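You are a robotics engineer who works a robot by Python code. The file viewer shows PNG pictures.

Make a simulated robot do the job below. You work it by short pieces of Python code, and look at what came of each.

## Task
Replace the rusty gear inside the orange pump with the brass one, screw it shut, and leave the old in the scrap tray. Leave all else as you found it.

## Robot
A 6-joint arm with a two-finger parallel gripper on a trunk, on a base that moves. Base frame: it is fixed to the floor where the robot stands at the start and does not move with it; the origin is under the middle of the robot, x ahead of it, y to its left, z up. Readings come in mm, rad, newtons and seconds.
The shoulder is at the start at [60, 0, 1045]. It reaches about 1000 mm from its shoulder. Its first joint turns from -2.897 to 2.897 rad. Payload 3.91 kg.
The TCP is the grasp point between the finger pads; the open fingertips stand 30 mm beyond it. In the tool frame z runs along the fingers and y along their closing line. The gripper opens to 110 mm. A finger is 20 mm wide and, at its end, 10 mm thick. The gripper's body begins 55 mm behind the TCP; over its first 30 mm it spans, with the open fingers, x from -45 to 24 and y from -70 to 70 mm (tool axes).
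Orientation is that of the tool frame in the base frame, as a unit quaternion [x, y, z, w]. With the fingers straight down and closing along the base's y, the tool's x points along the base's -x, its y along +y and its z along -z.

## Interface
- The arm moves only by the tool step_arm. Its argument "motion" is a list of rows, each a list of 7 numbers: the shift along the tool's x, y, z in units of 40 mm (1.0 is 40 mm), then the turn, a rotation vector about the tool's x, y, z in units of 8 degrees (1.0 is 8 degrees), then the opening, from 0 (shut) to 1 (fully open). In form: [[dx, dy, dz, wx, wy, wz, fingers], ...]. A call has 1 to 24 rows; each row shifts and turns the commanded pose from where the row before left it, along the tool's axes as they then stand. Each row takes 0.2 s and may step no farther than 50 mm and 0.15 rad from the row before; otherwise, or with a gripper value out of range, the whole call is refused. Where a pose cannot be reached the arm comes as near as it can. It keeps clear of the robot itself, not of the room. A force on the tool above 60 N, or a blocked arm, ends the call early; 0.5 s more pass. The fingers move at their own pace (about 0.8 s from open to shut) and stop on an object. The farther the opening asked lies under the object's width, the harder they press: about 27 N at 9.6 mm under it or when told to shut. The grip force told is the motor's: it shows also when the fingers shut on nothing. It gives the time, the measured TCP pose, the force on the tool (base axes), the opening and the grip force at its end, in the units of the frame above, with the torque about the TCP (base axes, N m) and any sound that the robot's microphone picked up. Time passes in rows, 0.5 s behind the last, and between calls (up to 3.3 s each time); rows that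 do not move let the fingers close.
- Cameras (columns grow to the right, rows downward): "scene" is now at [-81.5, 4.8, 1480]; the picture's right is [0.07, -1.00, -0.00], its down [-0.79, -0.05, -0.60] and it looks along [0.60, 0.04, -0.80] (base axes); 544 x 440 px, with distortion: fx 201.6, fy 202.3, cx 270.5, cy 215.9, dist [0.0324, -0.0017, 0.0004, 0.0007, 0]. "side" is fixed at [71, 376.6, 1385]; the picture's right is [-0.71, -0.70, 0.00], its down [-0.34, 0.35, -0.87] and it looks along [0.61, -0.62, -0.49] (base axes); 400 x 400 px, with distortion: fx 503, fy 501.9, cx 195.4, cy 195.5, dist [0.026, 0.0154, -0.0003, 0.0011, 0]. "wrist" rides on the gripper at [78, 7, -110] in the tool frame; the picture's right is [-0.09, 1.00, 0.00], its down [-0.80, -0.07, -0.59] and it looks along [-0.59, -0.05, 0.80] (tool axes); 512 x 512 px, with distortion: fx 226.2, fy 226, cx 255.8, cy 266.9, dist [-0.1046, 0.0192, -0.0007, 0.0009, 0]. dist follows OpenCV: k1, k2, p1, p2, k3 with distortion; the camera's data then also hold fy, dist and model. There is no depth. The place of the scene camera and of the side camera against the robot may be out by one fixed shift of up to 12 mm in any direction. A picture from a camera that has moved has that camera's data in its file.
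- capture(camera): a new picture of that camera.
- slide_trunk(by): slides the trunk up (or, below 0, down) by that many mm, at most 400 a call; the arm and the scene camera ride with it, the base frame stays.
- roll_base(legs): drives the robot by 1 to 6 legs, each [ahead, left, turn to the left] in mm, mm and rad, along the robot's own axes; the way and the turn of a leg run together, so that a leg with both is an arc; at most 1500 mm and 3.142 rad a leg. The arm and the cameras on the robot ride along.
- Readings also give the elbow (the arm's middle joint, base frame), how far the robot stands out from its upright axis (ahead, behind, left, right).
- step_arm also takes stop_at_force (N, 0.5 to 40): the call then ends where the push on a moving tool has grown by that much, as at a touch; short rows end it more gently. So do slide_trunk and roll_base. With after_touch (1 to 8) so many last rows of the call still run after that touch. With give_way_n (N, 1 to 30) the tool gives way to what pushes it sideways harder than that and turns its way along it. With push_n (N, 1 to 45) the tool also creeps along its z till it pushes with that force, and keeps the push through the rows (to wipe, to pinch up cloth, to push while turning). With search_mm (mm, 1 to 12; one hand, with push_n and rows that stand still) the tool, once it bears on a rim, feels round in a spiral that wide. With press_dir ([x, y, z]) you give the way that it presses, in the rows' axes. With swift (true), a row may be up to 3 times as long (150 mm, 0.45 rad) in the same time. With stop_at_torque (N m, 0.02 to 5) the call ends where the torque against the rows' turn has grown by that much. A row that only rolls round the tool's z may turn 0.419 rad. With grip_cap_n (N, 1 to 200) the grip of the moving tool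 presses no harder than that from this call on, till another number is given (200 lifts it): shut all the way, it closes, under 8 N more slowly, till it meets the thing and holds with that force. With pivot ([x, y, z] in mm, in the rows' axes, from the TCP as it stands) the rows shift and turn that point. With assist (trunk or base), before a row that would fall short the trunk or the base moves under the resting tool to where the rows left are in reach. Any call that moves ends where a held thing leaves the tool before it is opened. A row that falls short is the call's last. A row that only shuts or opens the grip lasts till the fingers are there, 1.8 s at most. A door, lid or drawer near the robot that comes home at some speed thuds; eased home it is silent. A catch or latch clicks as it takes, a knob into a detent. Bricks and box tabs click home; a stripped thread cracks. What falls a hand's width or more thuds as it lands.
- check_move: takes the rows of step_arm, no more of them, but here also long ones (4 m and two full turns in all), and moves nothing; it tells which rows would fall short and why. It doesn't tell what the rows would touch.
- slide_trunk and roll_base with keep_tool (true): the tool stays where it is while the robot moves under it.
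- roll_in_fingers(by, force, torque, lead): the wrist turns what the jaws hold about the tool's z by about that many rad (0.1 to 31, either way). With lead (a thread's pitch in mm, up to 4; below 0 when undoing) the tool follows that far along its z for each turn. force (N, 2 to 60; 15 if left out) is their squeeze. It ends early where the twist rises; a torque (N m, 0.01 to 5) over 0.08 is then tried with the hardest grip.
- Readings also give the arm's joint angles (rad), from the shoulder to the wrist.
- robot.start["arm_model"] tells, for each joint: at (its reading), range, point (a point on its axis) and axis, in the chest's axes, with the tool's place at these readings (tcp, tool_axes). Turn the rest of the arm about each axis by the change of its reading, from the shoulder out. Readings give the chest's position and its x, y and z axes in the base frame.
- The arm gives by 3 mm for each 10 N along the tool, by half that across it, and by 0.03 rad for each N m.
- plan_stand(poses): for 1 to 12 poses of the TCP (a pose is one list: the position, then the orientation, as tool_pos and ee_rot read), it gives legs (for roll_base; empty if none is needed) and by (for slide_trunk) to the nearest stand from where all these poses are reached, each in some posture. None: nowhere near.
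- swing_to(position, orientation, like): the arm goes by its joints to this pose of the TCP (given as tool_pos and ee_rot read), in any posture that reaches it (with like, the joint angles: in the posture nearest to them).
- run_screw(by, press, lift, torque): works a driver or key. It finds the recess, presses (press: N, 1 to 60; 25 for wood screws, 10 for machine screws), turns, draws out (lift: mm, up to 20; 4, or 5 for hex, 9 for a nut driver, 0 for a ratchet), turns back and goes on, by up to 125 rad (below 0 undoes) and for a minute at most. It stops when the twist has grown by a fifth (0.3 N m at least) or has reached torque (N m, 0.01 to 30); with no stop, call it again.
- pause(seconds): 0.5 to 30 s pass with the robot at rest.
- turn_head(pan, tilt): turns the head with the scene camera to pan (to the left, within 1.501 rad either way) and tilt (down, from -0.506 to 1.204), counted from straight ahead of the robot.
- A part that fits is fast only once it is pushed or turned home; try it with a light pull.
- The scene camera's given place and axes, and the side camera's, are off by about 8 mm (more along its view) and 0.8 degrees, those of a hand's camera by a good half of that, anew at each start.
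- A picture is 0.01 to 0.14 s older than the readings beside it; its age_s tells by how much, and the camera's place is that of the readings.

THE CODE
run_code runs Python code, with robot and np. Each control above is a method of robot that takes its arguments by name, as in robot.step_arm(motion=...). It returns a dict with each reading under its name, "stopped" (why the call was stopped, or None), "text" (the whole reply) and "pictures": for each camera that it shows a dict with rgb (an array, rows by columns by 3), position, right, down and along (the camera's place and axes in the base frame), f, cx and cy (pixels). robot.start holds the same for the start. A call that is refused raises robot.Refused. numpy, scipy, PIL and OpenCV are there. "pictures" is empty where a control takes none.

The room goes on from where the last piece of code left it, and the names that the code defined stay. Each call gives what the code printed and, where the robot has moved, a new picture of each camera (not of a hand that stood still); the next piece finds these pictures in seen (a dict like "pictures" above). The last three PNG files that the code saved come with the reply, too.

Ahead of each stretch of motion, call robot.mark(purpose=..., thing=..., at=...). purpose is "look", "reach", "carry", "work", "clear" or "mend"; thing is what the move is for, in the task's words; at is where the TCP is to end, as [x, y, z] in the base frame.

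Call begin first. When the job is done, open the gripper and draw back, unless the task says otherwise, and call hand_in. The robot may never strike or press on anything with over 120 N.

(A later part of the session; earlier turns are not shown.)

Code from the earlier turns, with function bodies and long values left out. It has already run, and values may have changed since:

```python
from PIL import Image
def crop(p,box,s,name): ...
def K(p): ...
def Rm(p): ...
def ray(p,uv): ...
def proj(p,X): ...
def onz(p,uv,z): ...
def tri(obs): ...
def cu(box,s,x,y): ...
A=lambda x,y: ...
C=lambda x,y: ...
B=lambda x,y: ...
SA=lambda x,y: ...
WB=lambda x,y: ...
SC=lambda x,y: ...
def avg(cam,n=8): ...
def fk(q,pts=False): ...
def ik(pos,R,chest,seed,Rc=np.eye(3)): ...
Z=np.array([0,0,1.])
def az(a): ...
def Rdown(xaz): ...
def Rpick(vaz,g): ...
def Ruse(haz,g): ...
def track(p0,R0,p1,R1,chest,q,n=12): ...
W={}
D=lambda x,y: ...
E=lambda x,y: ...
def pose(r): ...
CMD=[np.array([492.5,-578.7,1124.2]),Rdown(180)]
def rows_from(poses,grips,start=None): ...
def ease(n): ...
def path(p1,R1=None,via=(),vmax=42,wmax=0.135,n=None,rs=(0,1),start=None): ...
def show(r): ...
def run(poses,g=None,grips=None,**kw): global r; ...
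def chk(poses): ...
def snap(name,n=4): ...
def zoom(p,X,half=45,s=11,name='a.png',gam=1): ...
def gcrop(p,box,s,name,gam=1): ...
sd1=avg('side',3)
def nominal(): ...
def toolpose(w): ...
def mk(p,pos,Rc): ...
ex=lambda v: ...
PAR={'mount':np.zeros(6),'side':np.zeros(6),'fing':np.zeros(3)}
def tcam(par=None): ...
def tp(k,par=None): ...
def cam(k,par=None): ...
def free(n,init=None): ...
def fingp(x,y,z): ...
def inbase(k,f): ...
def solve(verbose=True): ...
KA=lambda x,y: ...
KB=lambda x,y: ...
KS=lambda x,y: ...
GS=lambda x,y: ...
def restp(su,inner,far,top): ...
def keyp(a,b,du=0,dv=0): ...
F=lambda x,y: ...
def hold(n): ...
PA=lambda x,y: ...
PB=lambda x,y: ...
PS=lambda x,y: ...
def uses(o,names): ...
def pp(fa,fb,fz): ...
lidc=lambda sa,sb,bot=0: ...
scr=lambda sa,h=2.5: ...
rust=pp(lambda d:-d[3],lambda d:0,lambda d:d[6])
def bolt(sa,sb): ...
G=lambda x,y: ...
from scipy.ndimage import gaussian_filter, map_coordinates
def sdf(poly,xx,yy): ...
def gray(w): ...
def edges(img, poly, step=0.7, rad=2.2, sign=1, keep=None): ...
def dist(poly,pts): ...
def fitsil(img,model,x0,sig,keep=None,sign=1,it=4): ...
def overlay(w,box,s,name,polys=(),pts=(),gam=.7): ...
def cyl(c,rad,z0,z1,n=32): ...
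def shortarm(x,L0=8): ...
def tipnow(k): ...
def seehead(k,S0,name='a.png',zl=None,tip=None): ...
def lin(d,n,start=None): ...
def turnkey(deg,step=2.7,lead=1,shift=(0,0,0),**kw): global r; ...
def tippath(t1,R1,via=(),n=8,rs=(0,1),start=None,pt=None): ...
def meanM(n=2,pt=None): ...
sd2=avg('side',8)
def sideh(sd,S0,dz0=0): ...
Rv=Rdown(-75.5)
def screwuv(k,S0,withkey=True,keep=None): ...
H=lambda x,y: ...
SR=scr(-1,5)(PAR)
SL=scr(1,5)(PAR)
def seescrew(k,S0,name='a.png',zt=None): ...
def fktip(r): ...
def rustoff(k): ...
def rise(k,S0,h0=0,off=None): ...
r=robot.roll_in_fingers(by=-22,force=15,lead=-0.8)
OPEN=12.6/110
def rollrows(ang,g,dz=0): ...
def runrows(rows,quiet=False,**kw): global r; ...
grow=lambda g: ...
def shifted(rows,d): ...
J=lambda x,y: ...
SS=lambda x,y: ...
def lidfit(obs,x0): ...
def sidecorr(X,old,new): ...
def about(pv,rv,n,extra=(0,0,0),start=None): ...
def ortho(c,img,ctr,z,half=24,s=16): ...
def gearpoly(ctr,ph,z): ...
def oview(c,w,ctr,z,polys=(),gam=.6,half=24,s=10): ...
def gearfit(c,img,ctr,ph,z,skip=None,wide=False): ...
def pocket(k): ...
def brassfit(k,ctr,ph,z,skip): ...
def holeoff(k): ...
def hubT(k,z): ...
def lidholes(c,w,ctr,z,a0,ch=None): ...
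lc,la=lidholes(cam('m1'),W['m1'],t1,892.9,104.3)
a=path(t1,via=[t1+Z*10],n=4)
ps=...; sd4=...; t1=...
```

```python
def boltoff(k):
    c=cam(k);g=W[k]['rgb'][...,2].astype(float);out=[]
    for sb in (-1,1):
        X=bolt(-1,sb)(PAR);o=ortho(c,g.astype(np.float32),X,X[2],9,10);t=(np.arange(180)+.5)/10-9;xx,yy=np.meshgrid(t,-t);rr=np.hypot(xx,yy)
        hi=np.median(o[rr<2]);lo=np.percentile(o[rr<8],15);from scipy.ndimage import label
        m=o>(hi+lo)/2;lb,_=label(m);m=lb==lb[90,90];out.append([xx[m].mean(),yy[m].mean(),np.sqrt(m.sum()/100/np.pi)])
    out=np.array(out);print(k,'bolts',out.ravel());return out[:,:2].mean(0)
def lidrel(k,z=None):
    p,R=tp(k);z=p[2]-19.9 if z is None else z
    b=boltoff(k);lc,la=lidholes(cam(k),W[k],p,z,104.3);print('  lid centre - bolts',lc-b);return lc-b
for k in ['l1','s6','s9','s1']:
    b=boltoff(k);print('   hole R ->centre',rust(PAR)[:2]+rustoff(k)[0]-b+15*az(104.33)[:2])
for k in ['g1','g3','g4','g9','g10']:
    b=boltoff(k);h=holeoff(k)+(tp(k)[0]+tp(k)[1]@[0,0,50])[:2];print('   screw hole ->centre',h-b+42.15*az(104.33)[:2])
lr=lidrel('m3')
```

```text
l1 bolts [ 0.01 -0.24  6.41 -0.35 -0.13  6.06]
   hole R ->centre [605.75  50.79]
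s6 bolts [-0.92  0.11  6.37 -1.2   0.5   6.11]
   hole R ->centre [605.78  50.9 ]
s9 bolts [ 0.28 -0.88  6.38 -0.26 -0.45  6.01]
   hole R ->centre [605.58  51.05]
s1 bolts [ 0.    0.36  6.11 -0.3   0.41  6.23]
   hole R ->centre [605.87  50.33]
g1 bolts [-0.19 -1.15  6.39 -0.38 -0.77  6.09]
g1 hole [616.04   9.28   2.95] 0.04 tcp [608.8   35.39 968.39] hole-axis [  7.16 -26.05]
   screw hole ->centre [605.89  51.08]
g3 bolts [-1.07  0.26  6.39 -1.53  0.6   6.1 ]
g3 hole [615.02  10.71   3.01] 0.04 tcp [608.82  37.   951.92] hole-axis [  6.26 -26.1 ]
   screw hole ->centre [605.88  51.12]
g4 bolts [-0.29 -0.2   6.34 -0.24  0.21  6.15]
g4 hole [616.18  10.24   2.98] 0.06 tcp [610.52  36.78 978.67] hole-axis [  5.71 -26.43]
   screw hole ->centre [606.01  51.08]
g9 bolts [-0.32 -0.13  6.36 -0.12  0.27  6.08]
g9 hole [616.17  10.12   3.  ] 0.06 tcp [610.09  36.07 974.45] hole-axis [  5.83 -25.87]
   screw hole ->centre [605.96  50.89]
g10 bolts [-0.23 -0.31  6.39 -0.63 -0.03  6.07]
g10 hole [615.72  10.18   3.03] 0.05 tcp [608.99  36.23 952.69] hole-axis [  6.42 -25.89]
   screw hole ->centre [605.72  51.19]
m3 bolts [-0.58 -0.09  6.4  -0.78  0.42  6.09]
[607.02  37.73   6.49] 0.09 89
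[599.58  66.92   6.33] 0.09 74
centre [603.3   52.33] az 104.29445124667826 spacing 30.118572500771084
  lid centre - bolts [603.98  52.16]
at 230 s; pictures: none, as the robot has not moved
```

```python
TG=np.array([605.85,51.0]);CMD[0]=tp('m3')[0].copy()
run(lin(np.r_[TG-lr,-3],2),0)
snap('m4');print(tp('m4')[0]);lr=lidrel('m4');dd=TG-lr;print(dd)
if np.linalg.norm(dd)<2:
    CMD[0]=tp('m4')[0].copy()
    a=lin(np.r_[dd,-1],1);a+=lin([0,0,-6],4,a[-1]);a+=lin([0,0,950.5-a[-1][0][2]],11,a[-1])
    run(a,0,stop_at_force=5)
    snap('m5');print(tp('m5')[0])
    gcrop(W['m5'],(170,100,330,310),5,'b.png',.7)
    sd4=avg('side',3);gcrop(sd4,(45,195,155,305),9,'c.png',.7)
```

```text
t 230.6 pos [605.9  51.5 980.7] err [ 0.4   1.16 -0.46] rot err(deg) [-0.16 -0.02 -0.28] F [1.2, 0.1, -1.9] M [0.03, 0.03, -0.02] gap 49.9 grip 27.3 q [-0.749, 0.74, 0.0, 1.304, -0.002, 1.096, -1.072] chest z 1044.3 stopped None
{"joints allow a turn about the tool's z of": [4.014, -1.92]}
[606.98  50.26 981.72]
m4 bolts [-0.52 -0.24  6.4  -0.92  0.07  6.15]
[610.35  36.5    6.48] 0.08 89
[602.91  65.63   6.38] 0.11 74
centre [606.63  51.06] az 104.33930873456582 spacing 30.064728619560025
  lid centre - bolts [607.35  51.14]
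[-1.5  -0.14]
t 234.6 pos [604.8  49.7 952.3] err [-0.68 -0.41  1.8 ] rot err(deg) [-0.16 -0.02 -0.28] F [0.8, 0.6, -2.1] M [-0.01, 0.01, -0.02] gap 49.9 grip 26.6 q [-0.75, 0.775, 0.0, 1.335, -0.002, 1.031, -1.068] chest z 1044.2 stopped stopped in row 16: the force on the tool changed by as much as was asked; the commanded pose now lies on the row's line, as far along as the tool got
{"joints allow a turn about the tool's z of": [4.014, -1.92], 'stopped in row 16': "the force on the tool changed by as much as was asked; the commanded pose now lies on the row's line, as far along as the tool got"}
[604.74  49.18 952.74]
at 235 s; pictures: scene, wrist, side, b.png, c.png
```

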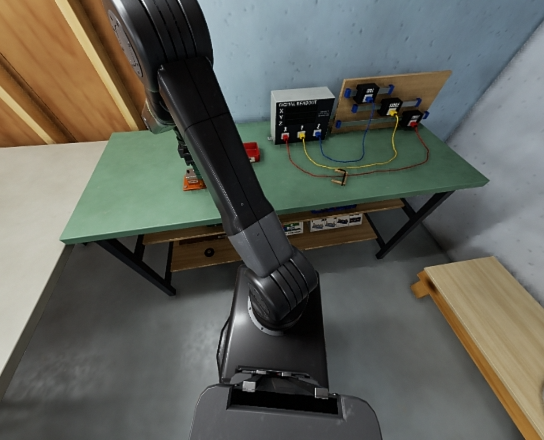

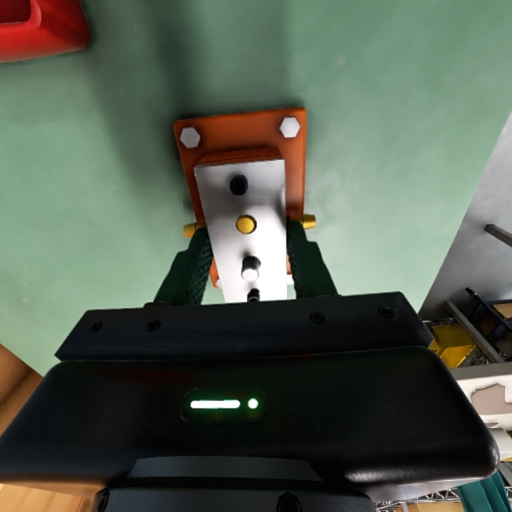

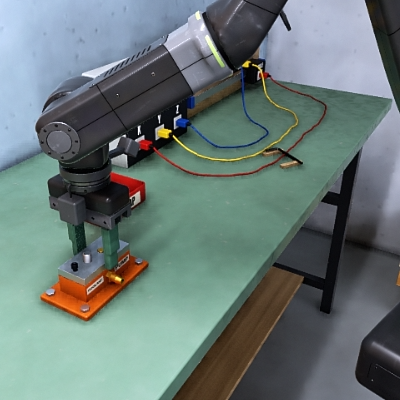

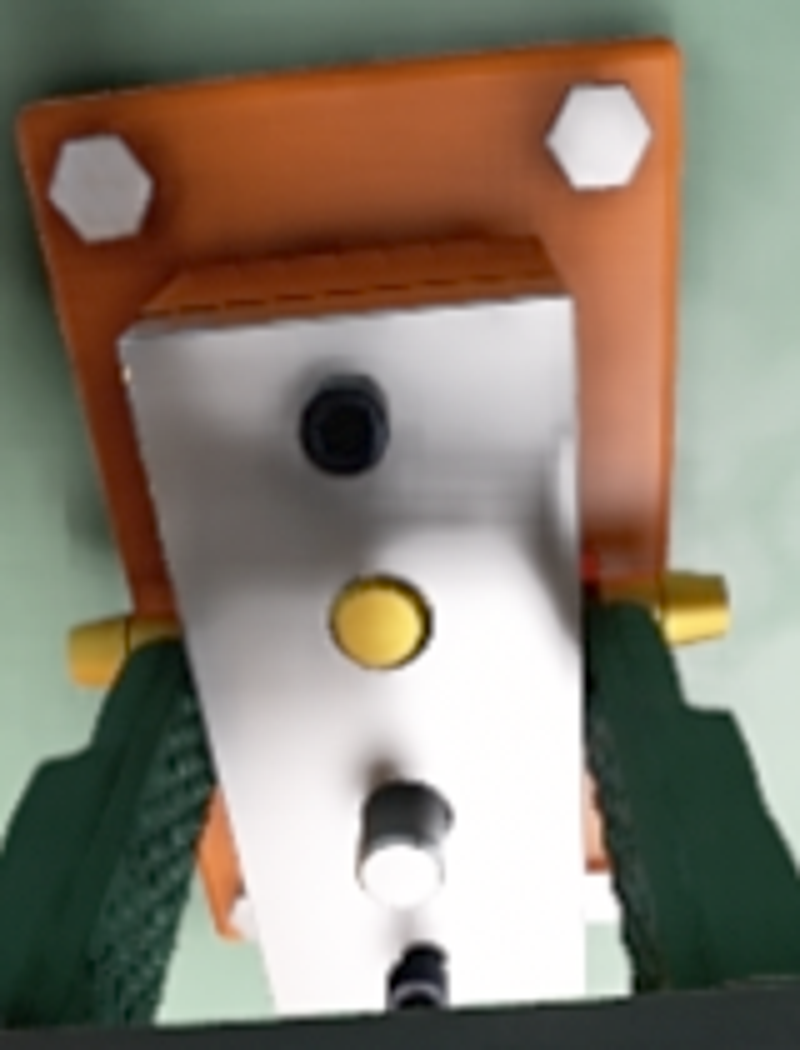

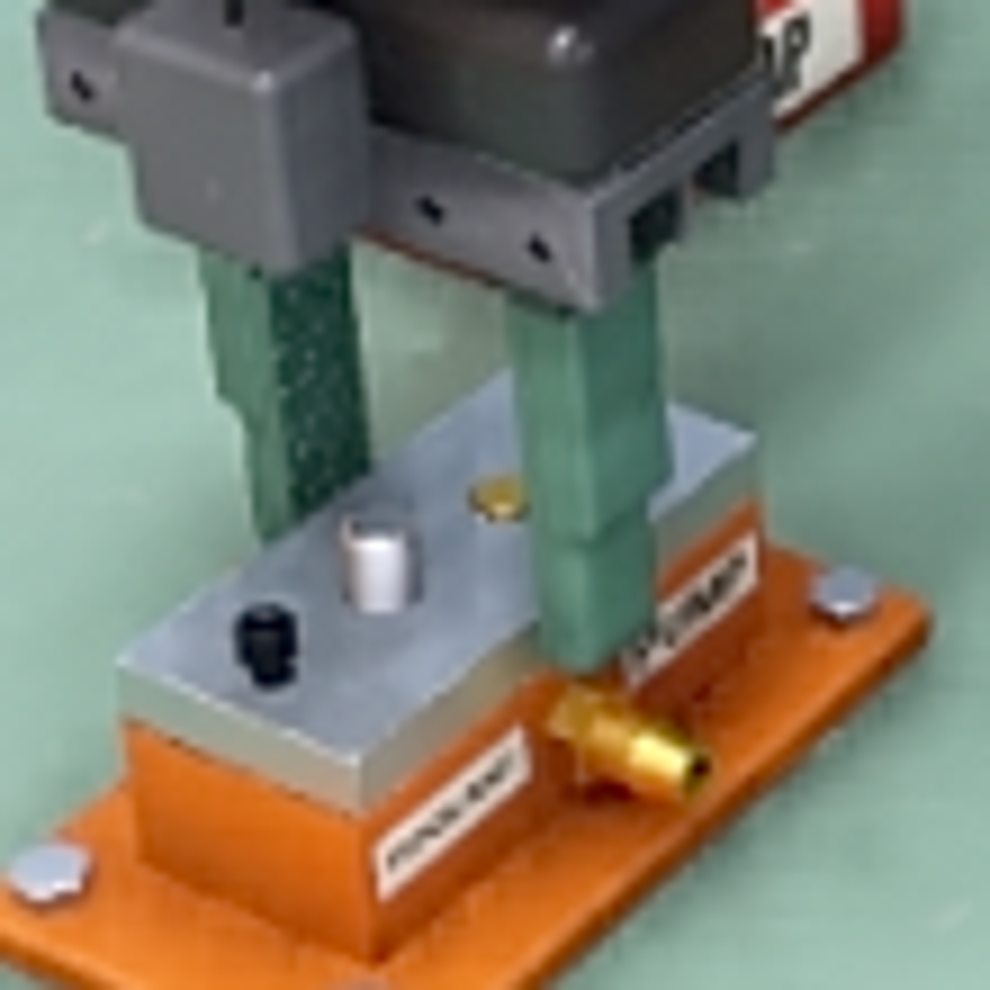

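```python
CMD[0],CMD[1]=tp('m5')[0].copy(),Rv.copy()
a=lin([.4,.2,-.5],1);run(a+a,grips=[0,60/110])
robot.mark(purpose="reach",thing="left lid screw",at=[595.3,91.9,967.8])
t1=np.r_[SL[:2],968.]
run(path(t1,Rv,via=[CMD[0]+Z*16],n=5),grips=[60/110]*4+[22/110])
snap('t1');print(tp('t1')[0]);b=boltoff('t1');d=seescrew('t1',SL,zt=SL[2]+4.6);print('thread axis - tool axis',SL[:2]+b-(tp('t1')[0]+tp('t1')[1]@[0,0,35])[:2])
sd4=avg('side',3);gcrop(sd4,(45,195,155,305),9,'c.png',.7)
```

```text
t 235.4 pos [604.8  50.1 951.8] err [-0.34  0.72 -0.44] rot err(deg) [-0.25  0.05 -0.28] F [0.9, -0.7, -0.4] M [0.03, -0.03, 0.0] gap 59.7 grip 0.0 q [-0.752, 0.778, 0.0, 1.332, -0.002, 1.033, -1.068] chest z 1044.3 stopped None
{"joints allow a turn about the tool's z of": [4.014, -1.92]}
t 237.0 pos [595.5  93.1 969.1] err [0.19 1.16 1.1 ] rot err(deg) [-0.32 -0.04 -0.28] F [0.6, -1.1, -0.9] M [0.01, 0.03, -0.01] gap 21.8 grip 0.0 q [-0.819, 0.791, 0.0, 1.251, -0.002, 1.103, -1.0] chest z 1044.3 stopped None
{"joints allow a turn about the tool's z of": [4.014, -1.92]}
[595.52  93.13 969.39]
t1 bolts [-0.08 -0.13  6.37 -0.57  0.31  6.06]
t1 head [595.35  91.94   4.79   5.16] 0.4 69 tcp [595.52  93.13 969.39] head-tcp [-0.21 -1.03]
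thread axis - tool axis [-0.58 -0.91]
at 237 s; pictures: scene, wrist, side, a.png, c.png
```

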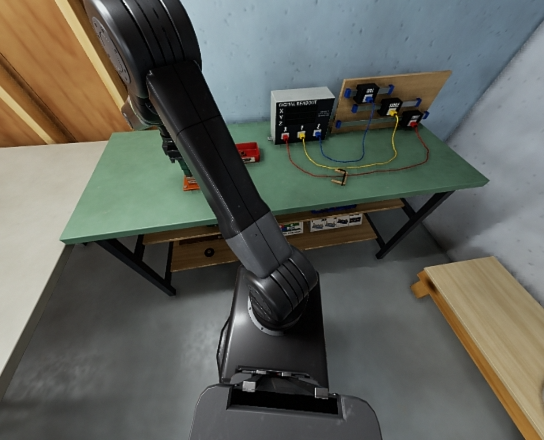

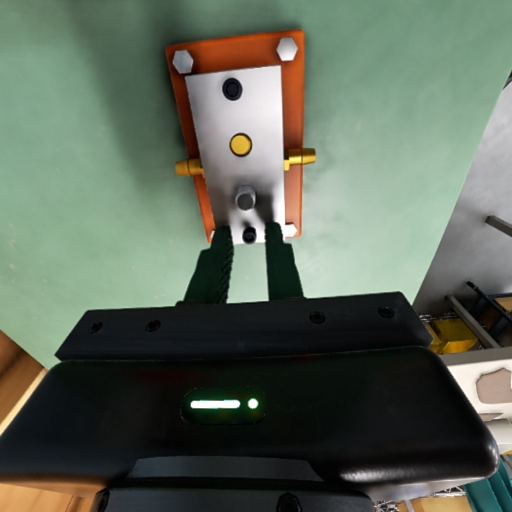

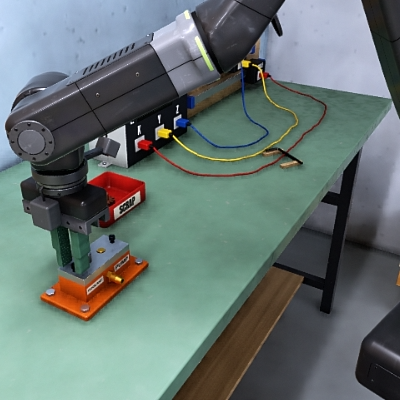

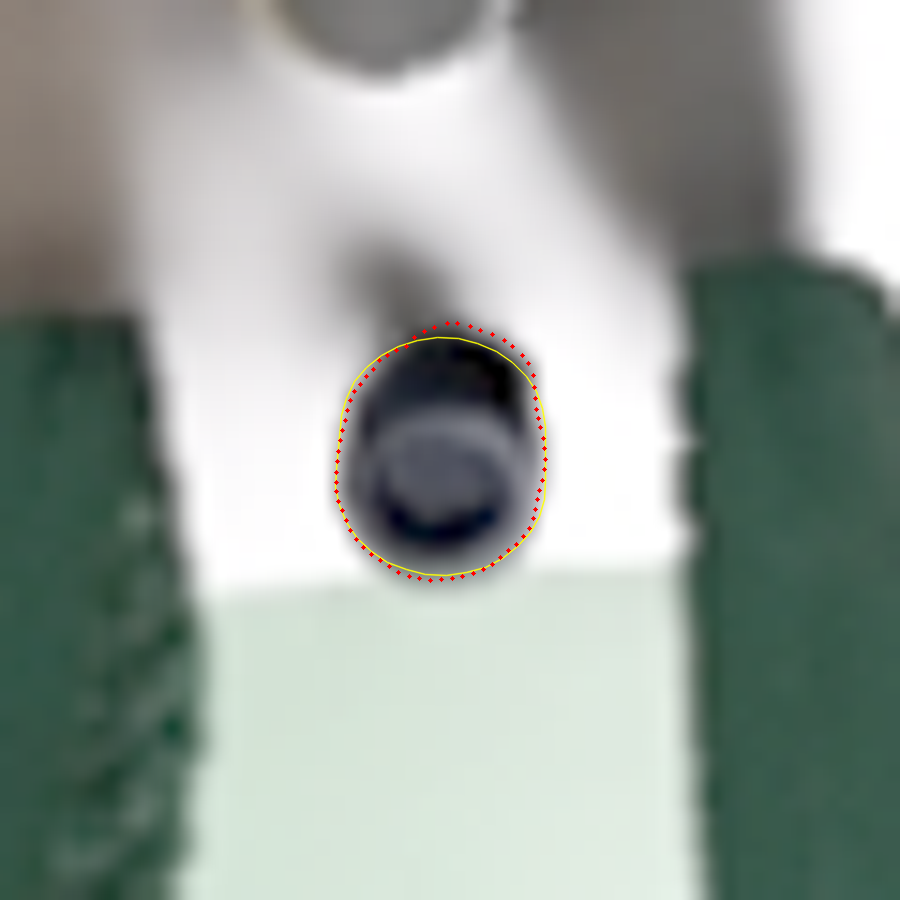

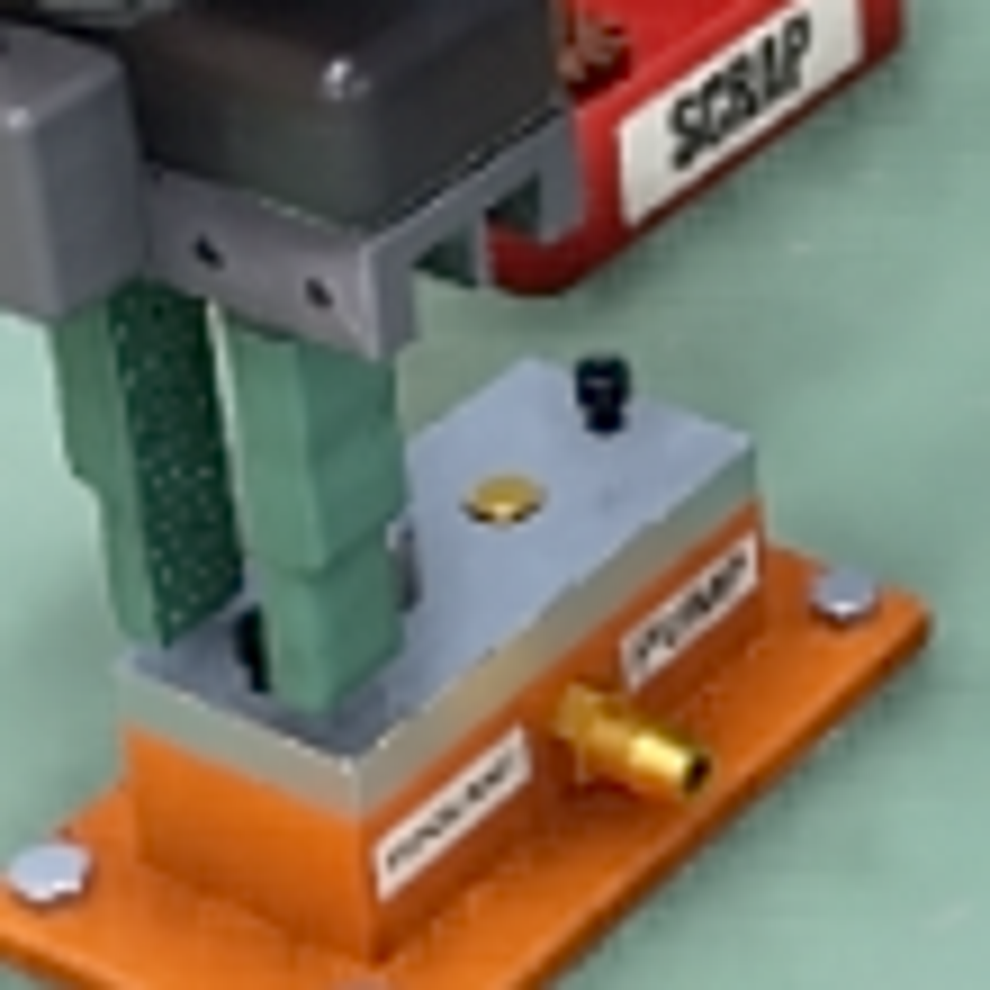

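```python
robot.mark(purpose="work",thing="screw in the left lid screw",at=[595.3,91.9,963.5])
CMD[0]=tp('t1')[0].copy()
a=lin([-.4,-.9,-1.3],1);run(a+a,grips=[14/110,0],grip_cap_n=15)
snap('t2')
def inrows(ang,pre=.8,post=0):
    rw=rollrows(ang,0,0);rw[0][2]=pre/40;rw[-1][2]=post/40;return rw
ok=runrows(inrows(3.75,1.0),stop_at_torque=.15)
if ok:
    ok=runrows(grow(OPEN)+shifted(rollrows(-5.5,OPEN),[0,0,.5])+grow(0))
if ok:
    ok=runrows(inrows(5.5,1.0),stop_at_torque=.15)
snap('t3');print(tp('t3')[0])
im=np.concatenate([W[k]['rgb'][205:270,220:280] for k in ['t2','t3','s7']],1);Image.fromarray((255*(im/255)**.5).astype(np.uint8)).resize((180*6,65*6),Image.BICUBIC).save('a.png')
sd4=avg('side',3);gcrop(sd4,(45,225,115,295),14,'c.png',.6)
```

```text
t 238.3 pos [595.5  91.3 967.7] err [ 0.38 -0.93 -0.39] rot err(deg) [ 0.02 -0.16 -0.28] F [0.3, -0.1, -0.2] M [-0.01, 0.04, 0.02] gap 9.1 grip 16.7 q [-0.817, 0.789, 0.0, 1.262, 0.0, 1.087, -1.004] chest z 1044.3 stopped None
{"joints allow a turn about the tool's z of": [4.014, -1.92]}
t 240.9 [595.7, 92.4, 965.2] F [-0.1, 0.0, 2.6] M [-0.03, -0.02, 0.01] gap 9.0 q6 2.747 None {}
t 245.4 [596.0, 92.3, 965.1] F [0.2, 0.4, 0.2] M [-0.04, 0.03, 0.01] gap 9.2 q6 -2.763 None {}
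t 248.9 [595.1, 92.6, 965.6] F [1.0, 0.0, 0.1] M [0.04, -0.06, 0.0] gap 9.2 q6 2.745 None {}
[594.83  91.72 965.54]
at 249 s; pictures: scene, wrist, side, a.png, c.png
```

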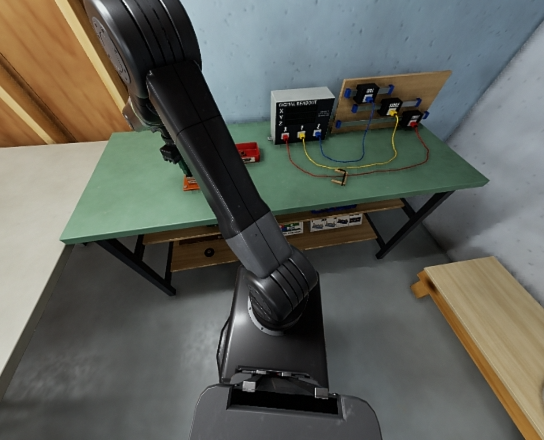

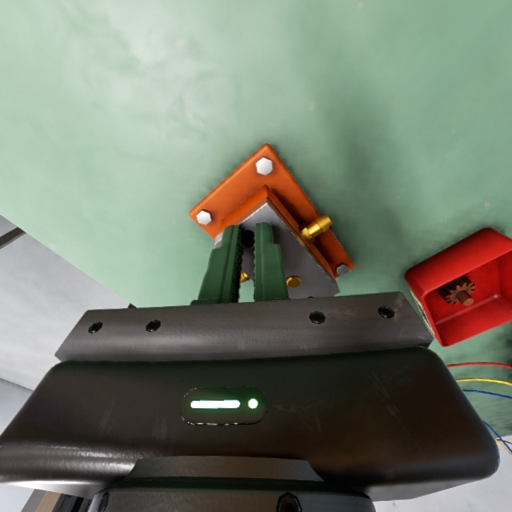

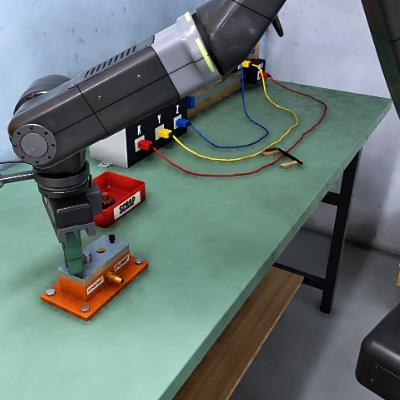

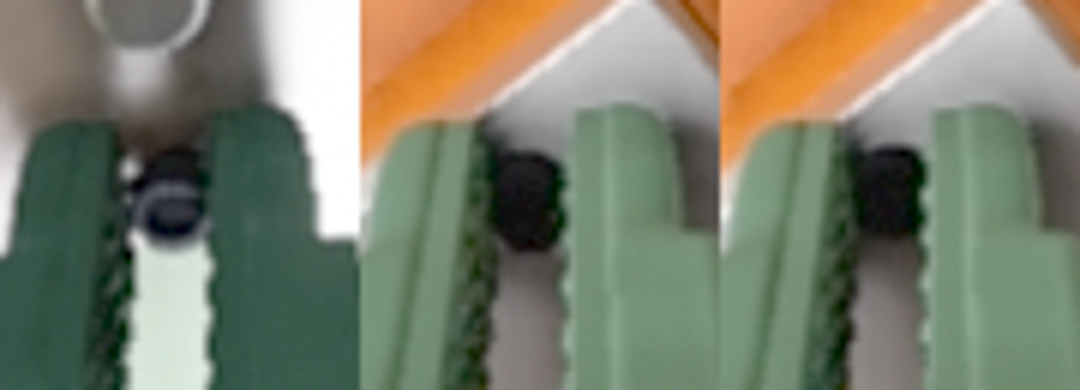

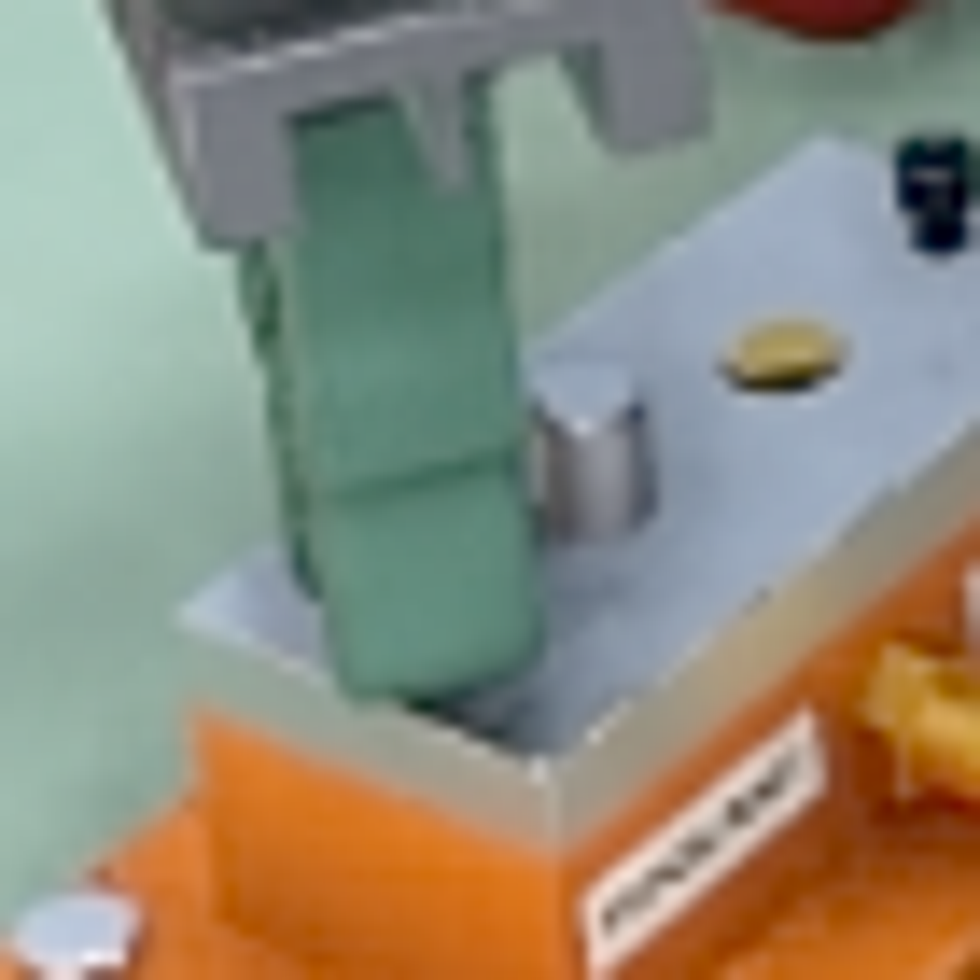

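```python
ks=['t3']
for i in range(3):
    ok=runrows(grow(OPEN)+shifted(rollrows(-5.5,OPEN),[0,0,.5])+grow(0))
    if not ok: break
    ok=runrows(inrows(5.5,.9),stop_at_torque=.12)
    snap('t4%d'%i);ks.append('t4%d'%i)
    if not ok: break
im=np.concatenate([W[k]['rgb'][195:270,228:272] for k in ks+['s7']],1);Image.fromarray((255*(im/255)**.5).astype(np.uint8)).resize((im.shape[1]*5,75*5),Image.BICUBIC).save('a.png')
def boltoff2(k,ids):
    c=cam(k);g=W[k]['rgb'][...,2].astype(float);out=[]
    from scipy.ndimage import label
    for sa,sb in ids:
        X=bolt(sa,sb)(PAR);o=ortho(c,g.astype(np.float32),X,X[2],9,10);t=(np.arange(180)+.5)/10-9;xx,yy=np.meshgrid(t,-t);rr=np.hypot(xx,yy)
        hi=np.median(o[rr<2]);lo=np.percentile(o[rr<8],15);m=(o>(hi+lo)/2)&(rr<8);lb,_=label(m);m=lb==lb[90,90];out.append([xx[m].mean(),yy[m].mean()])
    return np.mean(out,0)
def toprise(k,S0,ids):
    c=cam(k);p,R=tp(k);b=boltoff2(k,ids);hs=np.linspace(-3,9,121)
    X=np.array([np.r_[S0[:2]+b-R[:2,0]*4.4,S0[2]+h] for h in hs]);uv=proj(c,X)
    v=np.mean([map_coordinates(gray(W[k]),[uv[:,1],uv[:,0]+du],order=3,prefilter=False) for du in (-1,0,1)],0);g=np.maximum(np.gradient(v),0)**3
    return (g*hs).sum()/g.sum()
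print([(k,round(toprise(k,SL,[(1,1),(1,-1)]),2)) for k in ks+['s7']])
```

```text
t 253.2 [594.8, 92.1, 966.1] F [-0.2, -3.0, 0.1] M [-0.09, 0.0, 0.04] gap 9.1 q6 -2.763 None {}
t 256.6 [595.0, 92.2, 965.2] F [0.6, -3.6, 0.2] M [-0.08, -0.02, 0.0] gap 9.0 q6 2.749 None {}
t 260.9 [595.4, 92.4, 965.2] F [-3.8, 0.5, -0.4] M [0.02, 0.05, -0.02] gap 8.6 q6 -2.759 None {}
t 264.3 [595.5, 92.0, 963.2] F [1.1, -3.5, -0.5] M [-0.1, 0.01, -0.01] gap 8.6 q6 2.756 None {}
t 269.2 [595.0, 93.0, 964.3] F [-0.6, -0.6, 0.1] M [0.03, -0.01, 0.0] gap 8.8 q6 -2.759 None {}
t 272.6 [595.0, 92.6, 963.9] F [-0.4, 0.7, 0.8] M [0.03, -0.03, 0.02] gap 8.7 q6 2.74 None {}
[('t3', np.float64(5.13)), ('t40', np.float64(4.67)), ('t41', np.float64(4.34)), ('t42', np.float64(4.84)), ('s7', np.float64(4.42))]
at 273 s; pictures: scene, wrist, side, a.png
```

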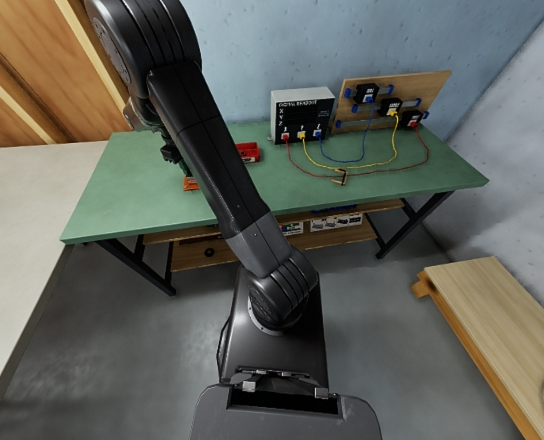

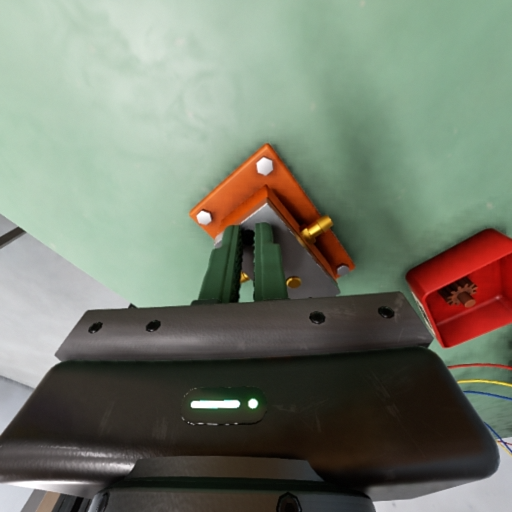

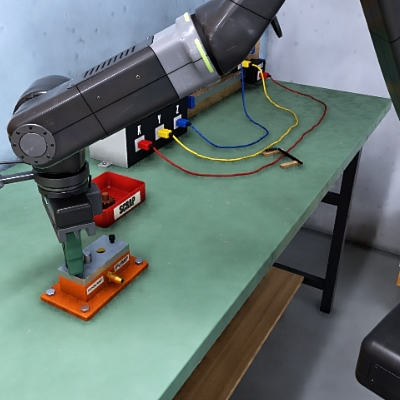

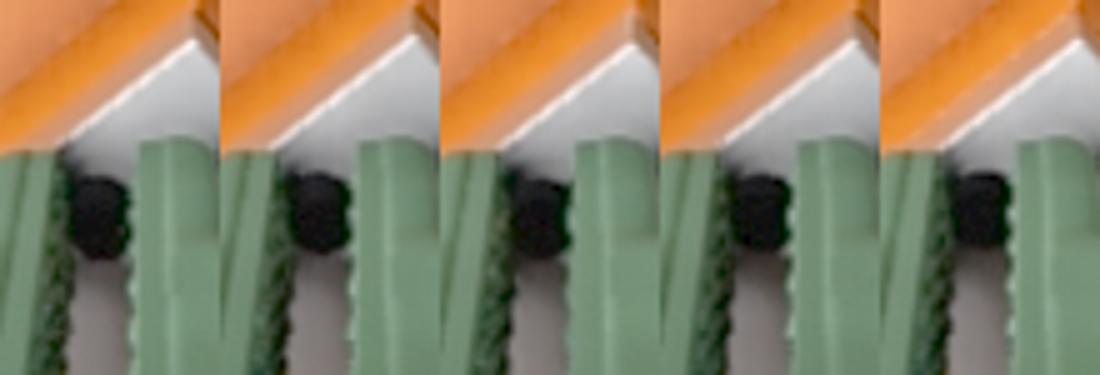

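```python
for i in range(2):
    ok=runrows(grow(OPEN)+shifted(rollrows(-5.5,OPEN),[0,-.3*(i==0),.4])+grow(0))
    if not ok: break
    p_before=CMD[0].copy()
    ok=runrows(inrows(5.5,.55),stop_at_torque=.08)
    if not ok: break
snap('t5');print(tp('t5')[0]);gcrop(W['t5'],(205,185,295,295),9,'b.png',.5)
sd4=avg('side',3);gcrop(sd4,(45,225,115,295),14,'c.png',.6)
```

```text
t 277.1 [594.7, 92.4, 963.8] F [-2.5, 0.1, -0.7] M [0.0, 0.07, 0.01] gap 9.0 q6 -2.758 None {}
t 280.5 [595.2, 90.7, 963.5] F [3.0, 1.5, -0.2] M [0.06, -0.07, -0.01] gap 8.9 q6 2.754 None {}
t 284.8 [595.1, 90.7, 964.7] F [-0.1, 0.1, 0.6] M [-0.02, -0.02, 0.03] gap 8.7 q6 -2.756 None {}
t 286.6 [595.6, 90.4, 964.7] F [0.2, 0.4, -0.6] M [0.01, -0.01, -0.01] gap 8.1 q6 -1.503 stopped in row 5: the torque grew by the amount asked; the commanded pose is now the measured one {'stopped in row 5': 'the torque grew by the amount asked; the commanded pose is now the measured one'}
[595.52  91.32 964.59]
at 287 s; pictures: scene, wrist, side, b.png, c.png
```

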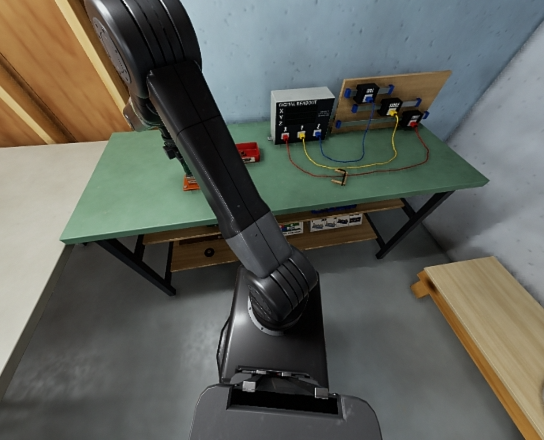

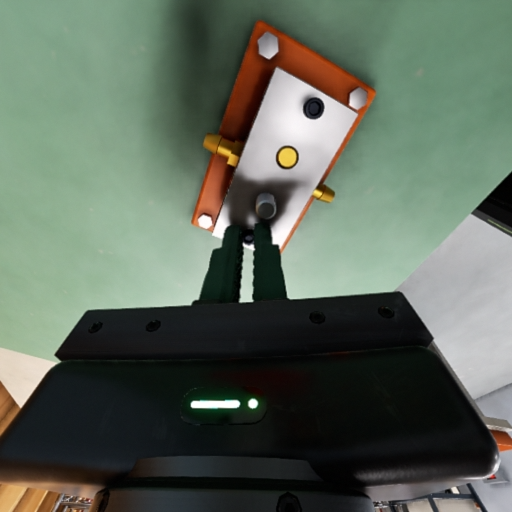

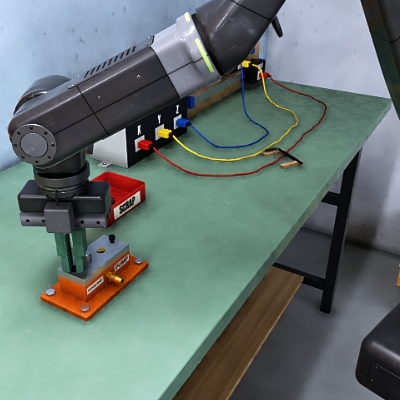

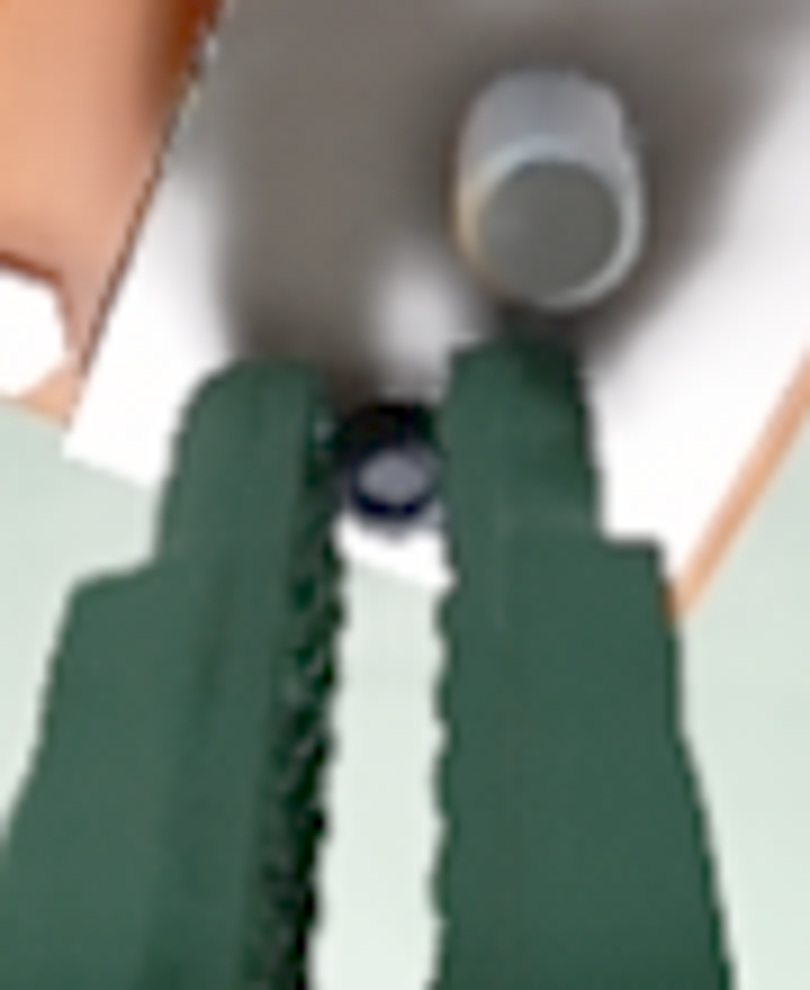

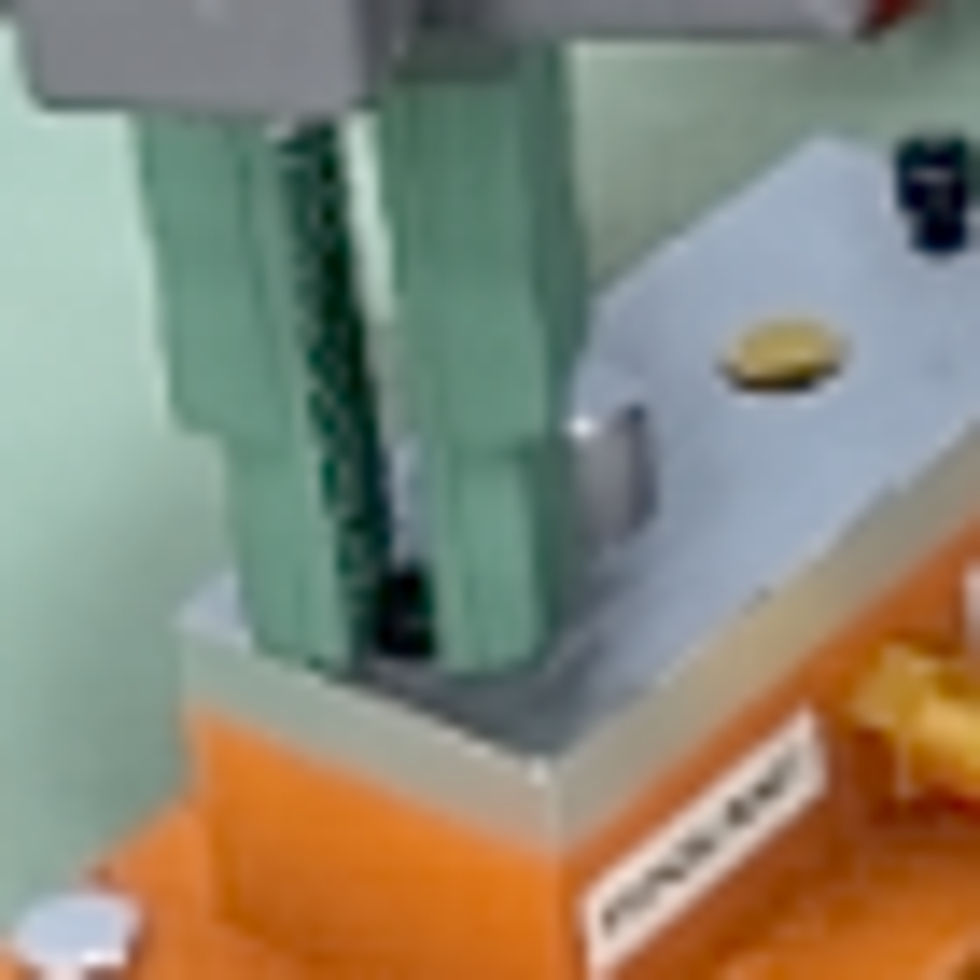

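```python
CMD[0],CMD[1]=tp('t5')
run(hold(1),13/110)
robot.mark(purpose="reach",thing="right lid screw",at=[616.2,10.3,967.8])
t1=np.r_[SR[:2],970.]
a=lin([0,0,11],1)
ps=a+path(t1,Rv,via=[a[-1][0]+Z*18,t1+Z*30],n=8,start=a[-1]);print(np.array([p for p,R in ps]))
run(ps,grips=[13/110]*2+[22/110]*7)
snap('t6');print(tp('t6')[0]);b=boltoff('t6');d=seescrew('t6',SR,zt=SR[2]+4.6);dax=SR[:2]+b-(tp('t6')[0]+tp('t6')[1]@[0,0,35])[:2];print('thread axis - tool axis',dax)
sd4=avg('side',3);gcrop(sd4,(45,195,155,305),9,'c.png',.7)
for sd in [sd1,sd2,sd4]: print(sideh(sd,SL))
```

```text
t 287.4 pos [595.6  90.2 964.7] err [ 0.08 -1.12  0.11] rot err(deg) [0.01 0.   0.11] F [0.7, 0.1, 0.1] M [0.0, 0.07, -0.03] gap 13.0 grip 0.0 q [-0.815, 0.794, 0.0, 1.26, 0.0, 1.087, -1.503] chest z 1044.3 stopped None
{'mean force': [0.13, 0.18, 0.08], "joints allow a turn about the tool's z of": [4.363, -1.396]}
[[595.52  91.32 975.59]
 [595.85  90.04 979.41]
 [598.37  80.12 985.99]
 [602.31  64.66 989.79]
 [606.36  48.78 990.79]
 [610.39  32.96 989.15]
 [614.17  18.12 983.46]
 [616.03  10.8  974.06]
 [616.17  10.26 970.  ]]
t 289.4 pos [615.9   9.9 969.4] err [-0.27 -0.36 -0.6 ] rot err(deg) [-0.18  0.14  0.45] F [0.4, 0.5, -0.1] M [0.01, 0.0, 0.0] gap 22.1 grip 0.1 q [-0.682, 0.73, 0.0, 1.363, 0.0, 1.049, -1.148] chest z 1044.3 stopped None
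{"joints allow a turn about the tool's z of": [4.014, -1.745]}
[615.82   9.72 970.01]
t6 bolts [-0.49 -0.33  5.85 -1.37 -0.4   6.21]
t6 head [615.26   9.5    4.78   5.16] 0.34 68 tcp [615.82   9.72 970.01] head-tcp [-0.5  -0.19]
thread axis - tool axis [-0.5   0.21]
(array([-0.23,  0.28,  4.79]), np.float64(0.07))
(array([-0.22,  0.47,  4.81]), np.float64(0.06))
(array([-0.23,  0.27,  4.79]), np.float64(0.08))
at 289 s; pictures: scene, wrist, side, a.png, c.png
```

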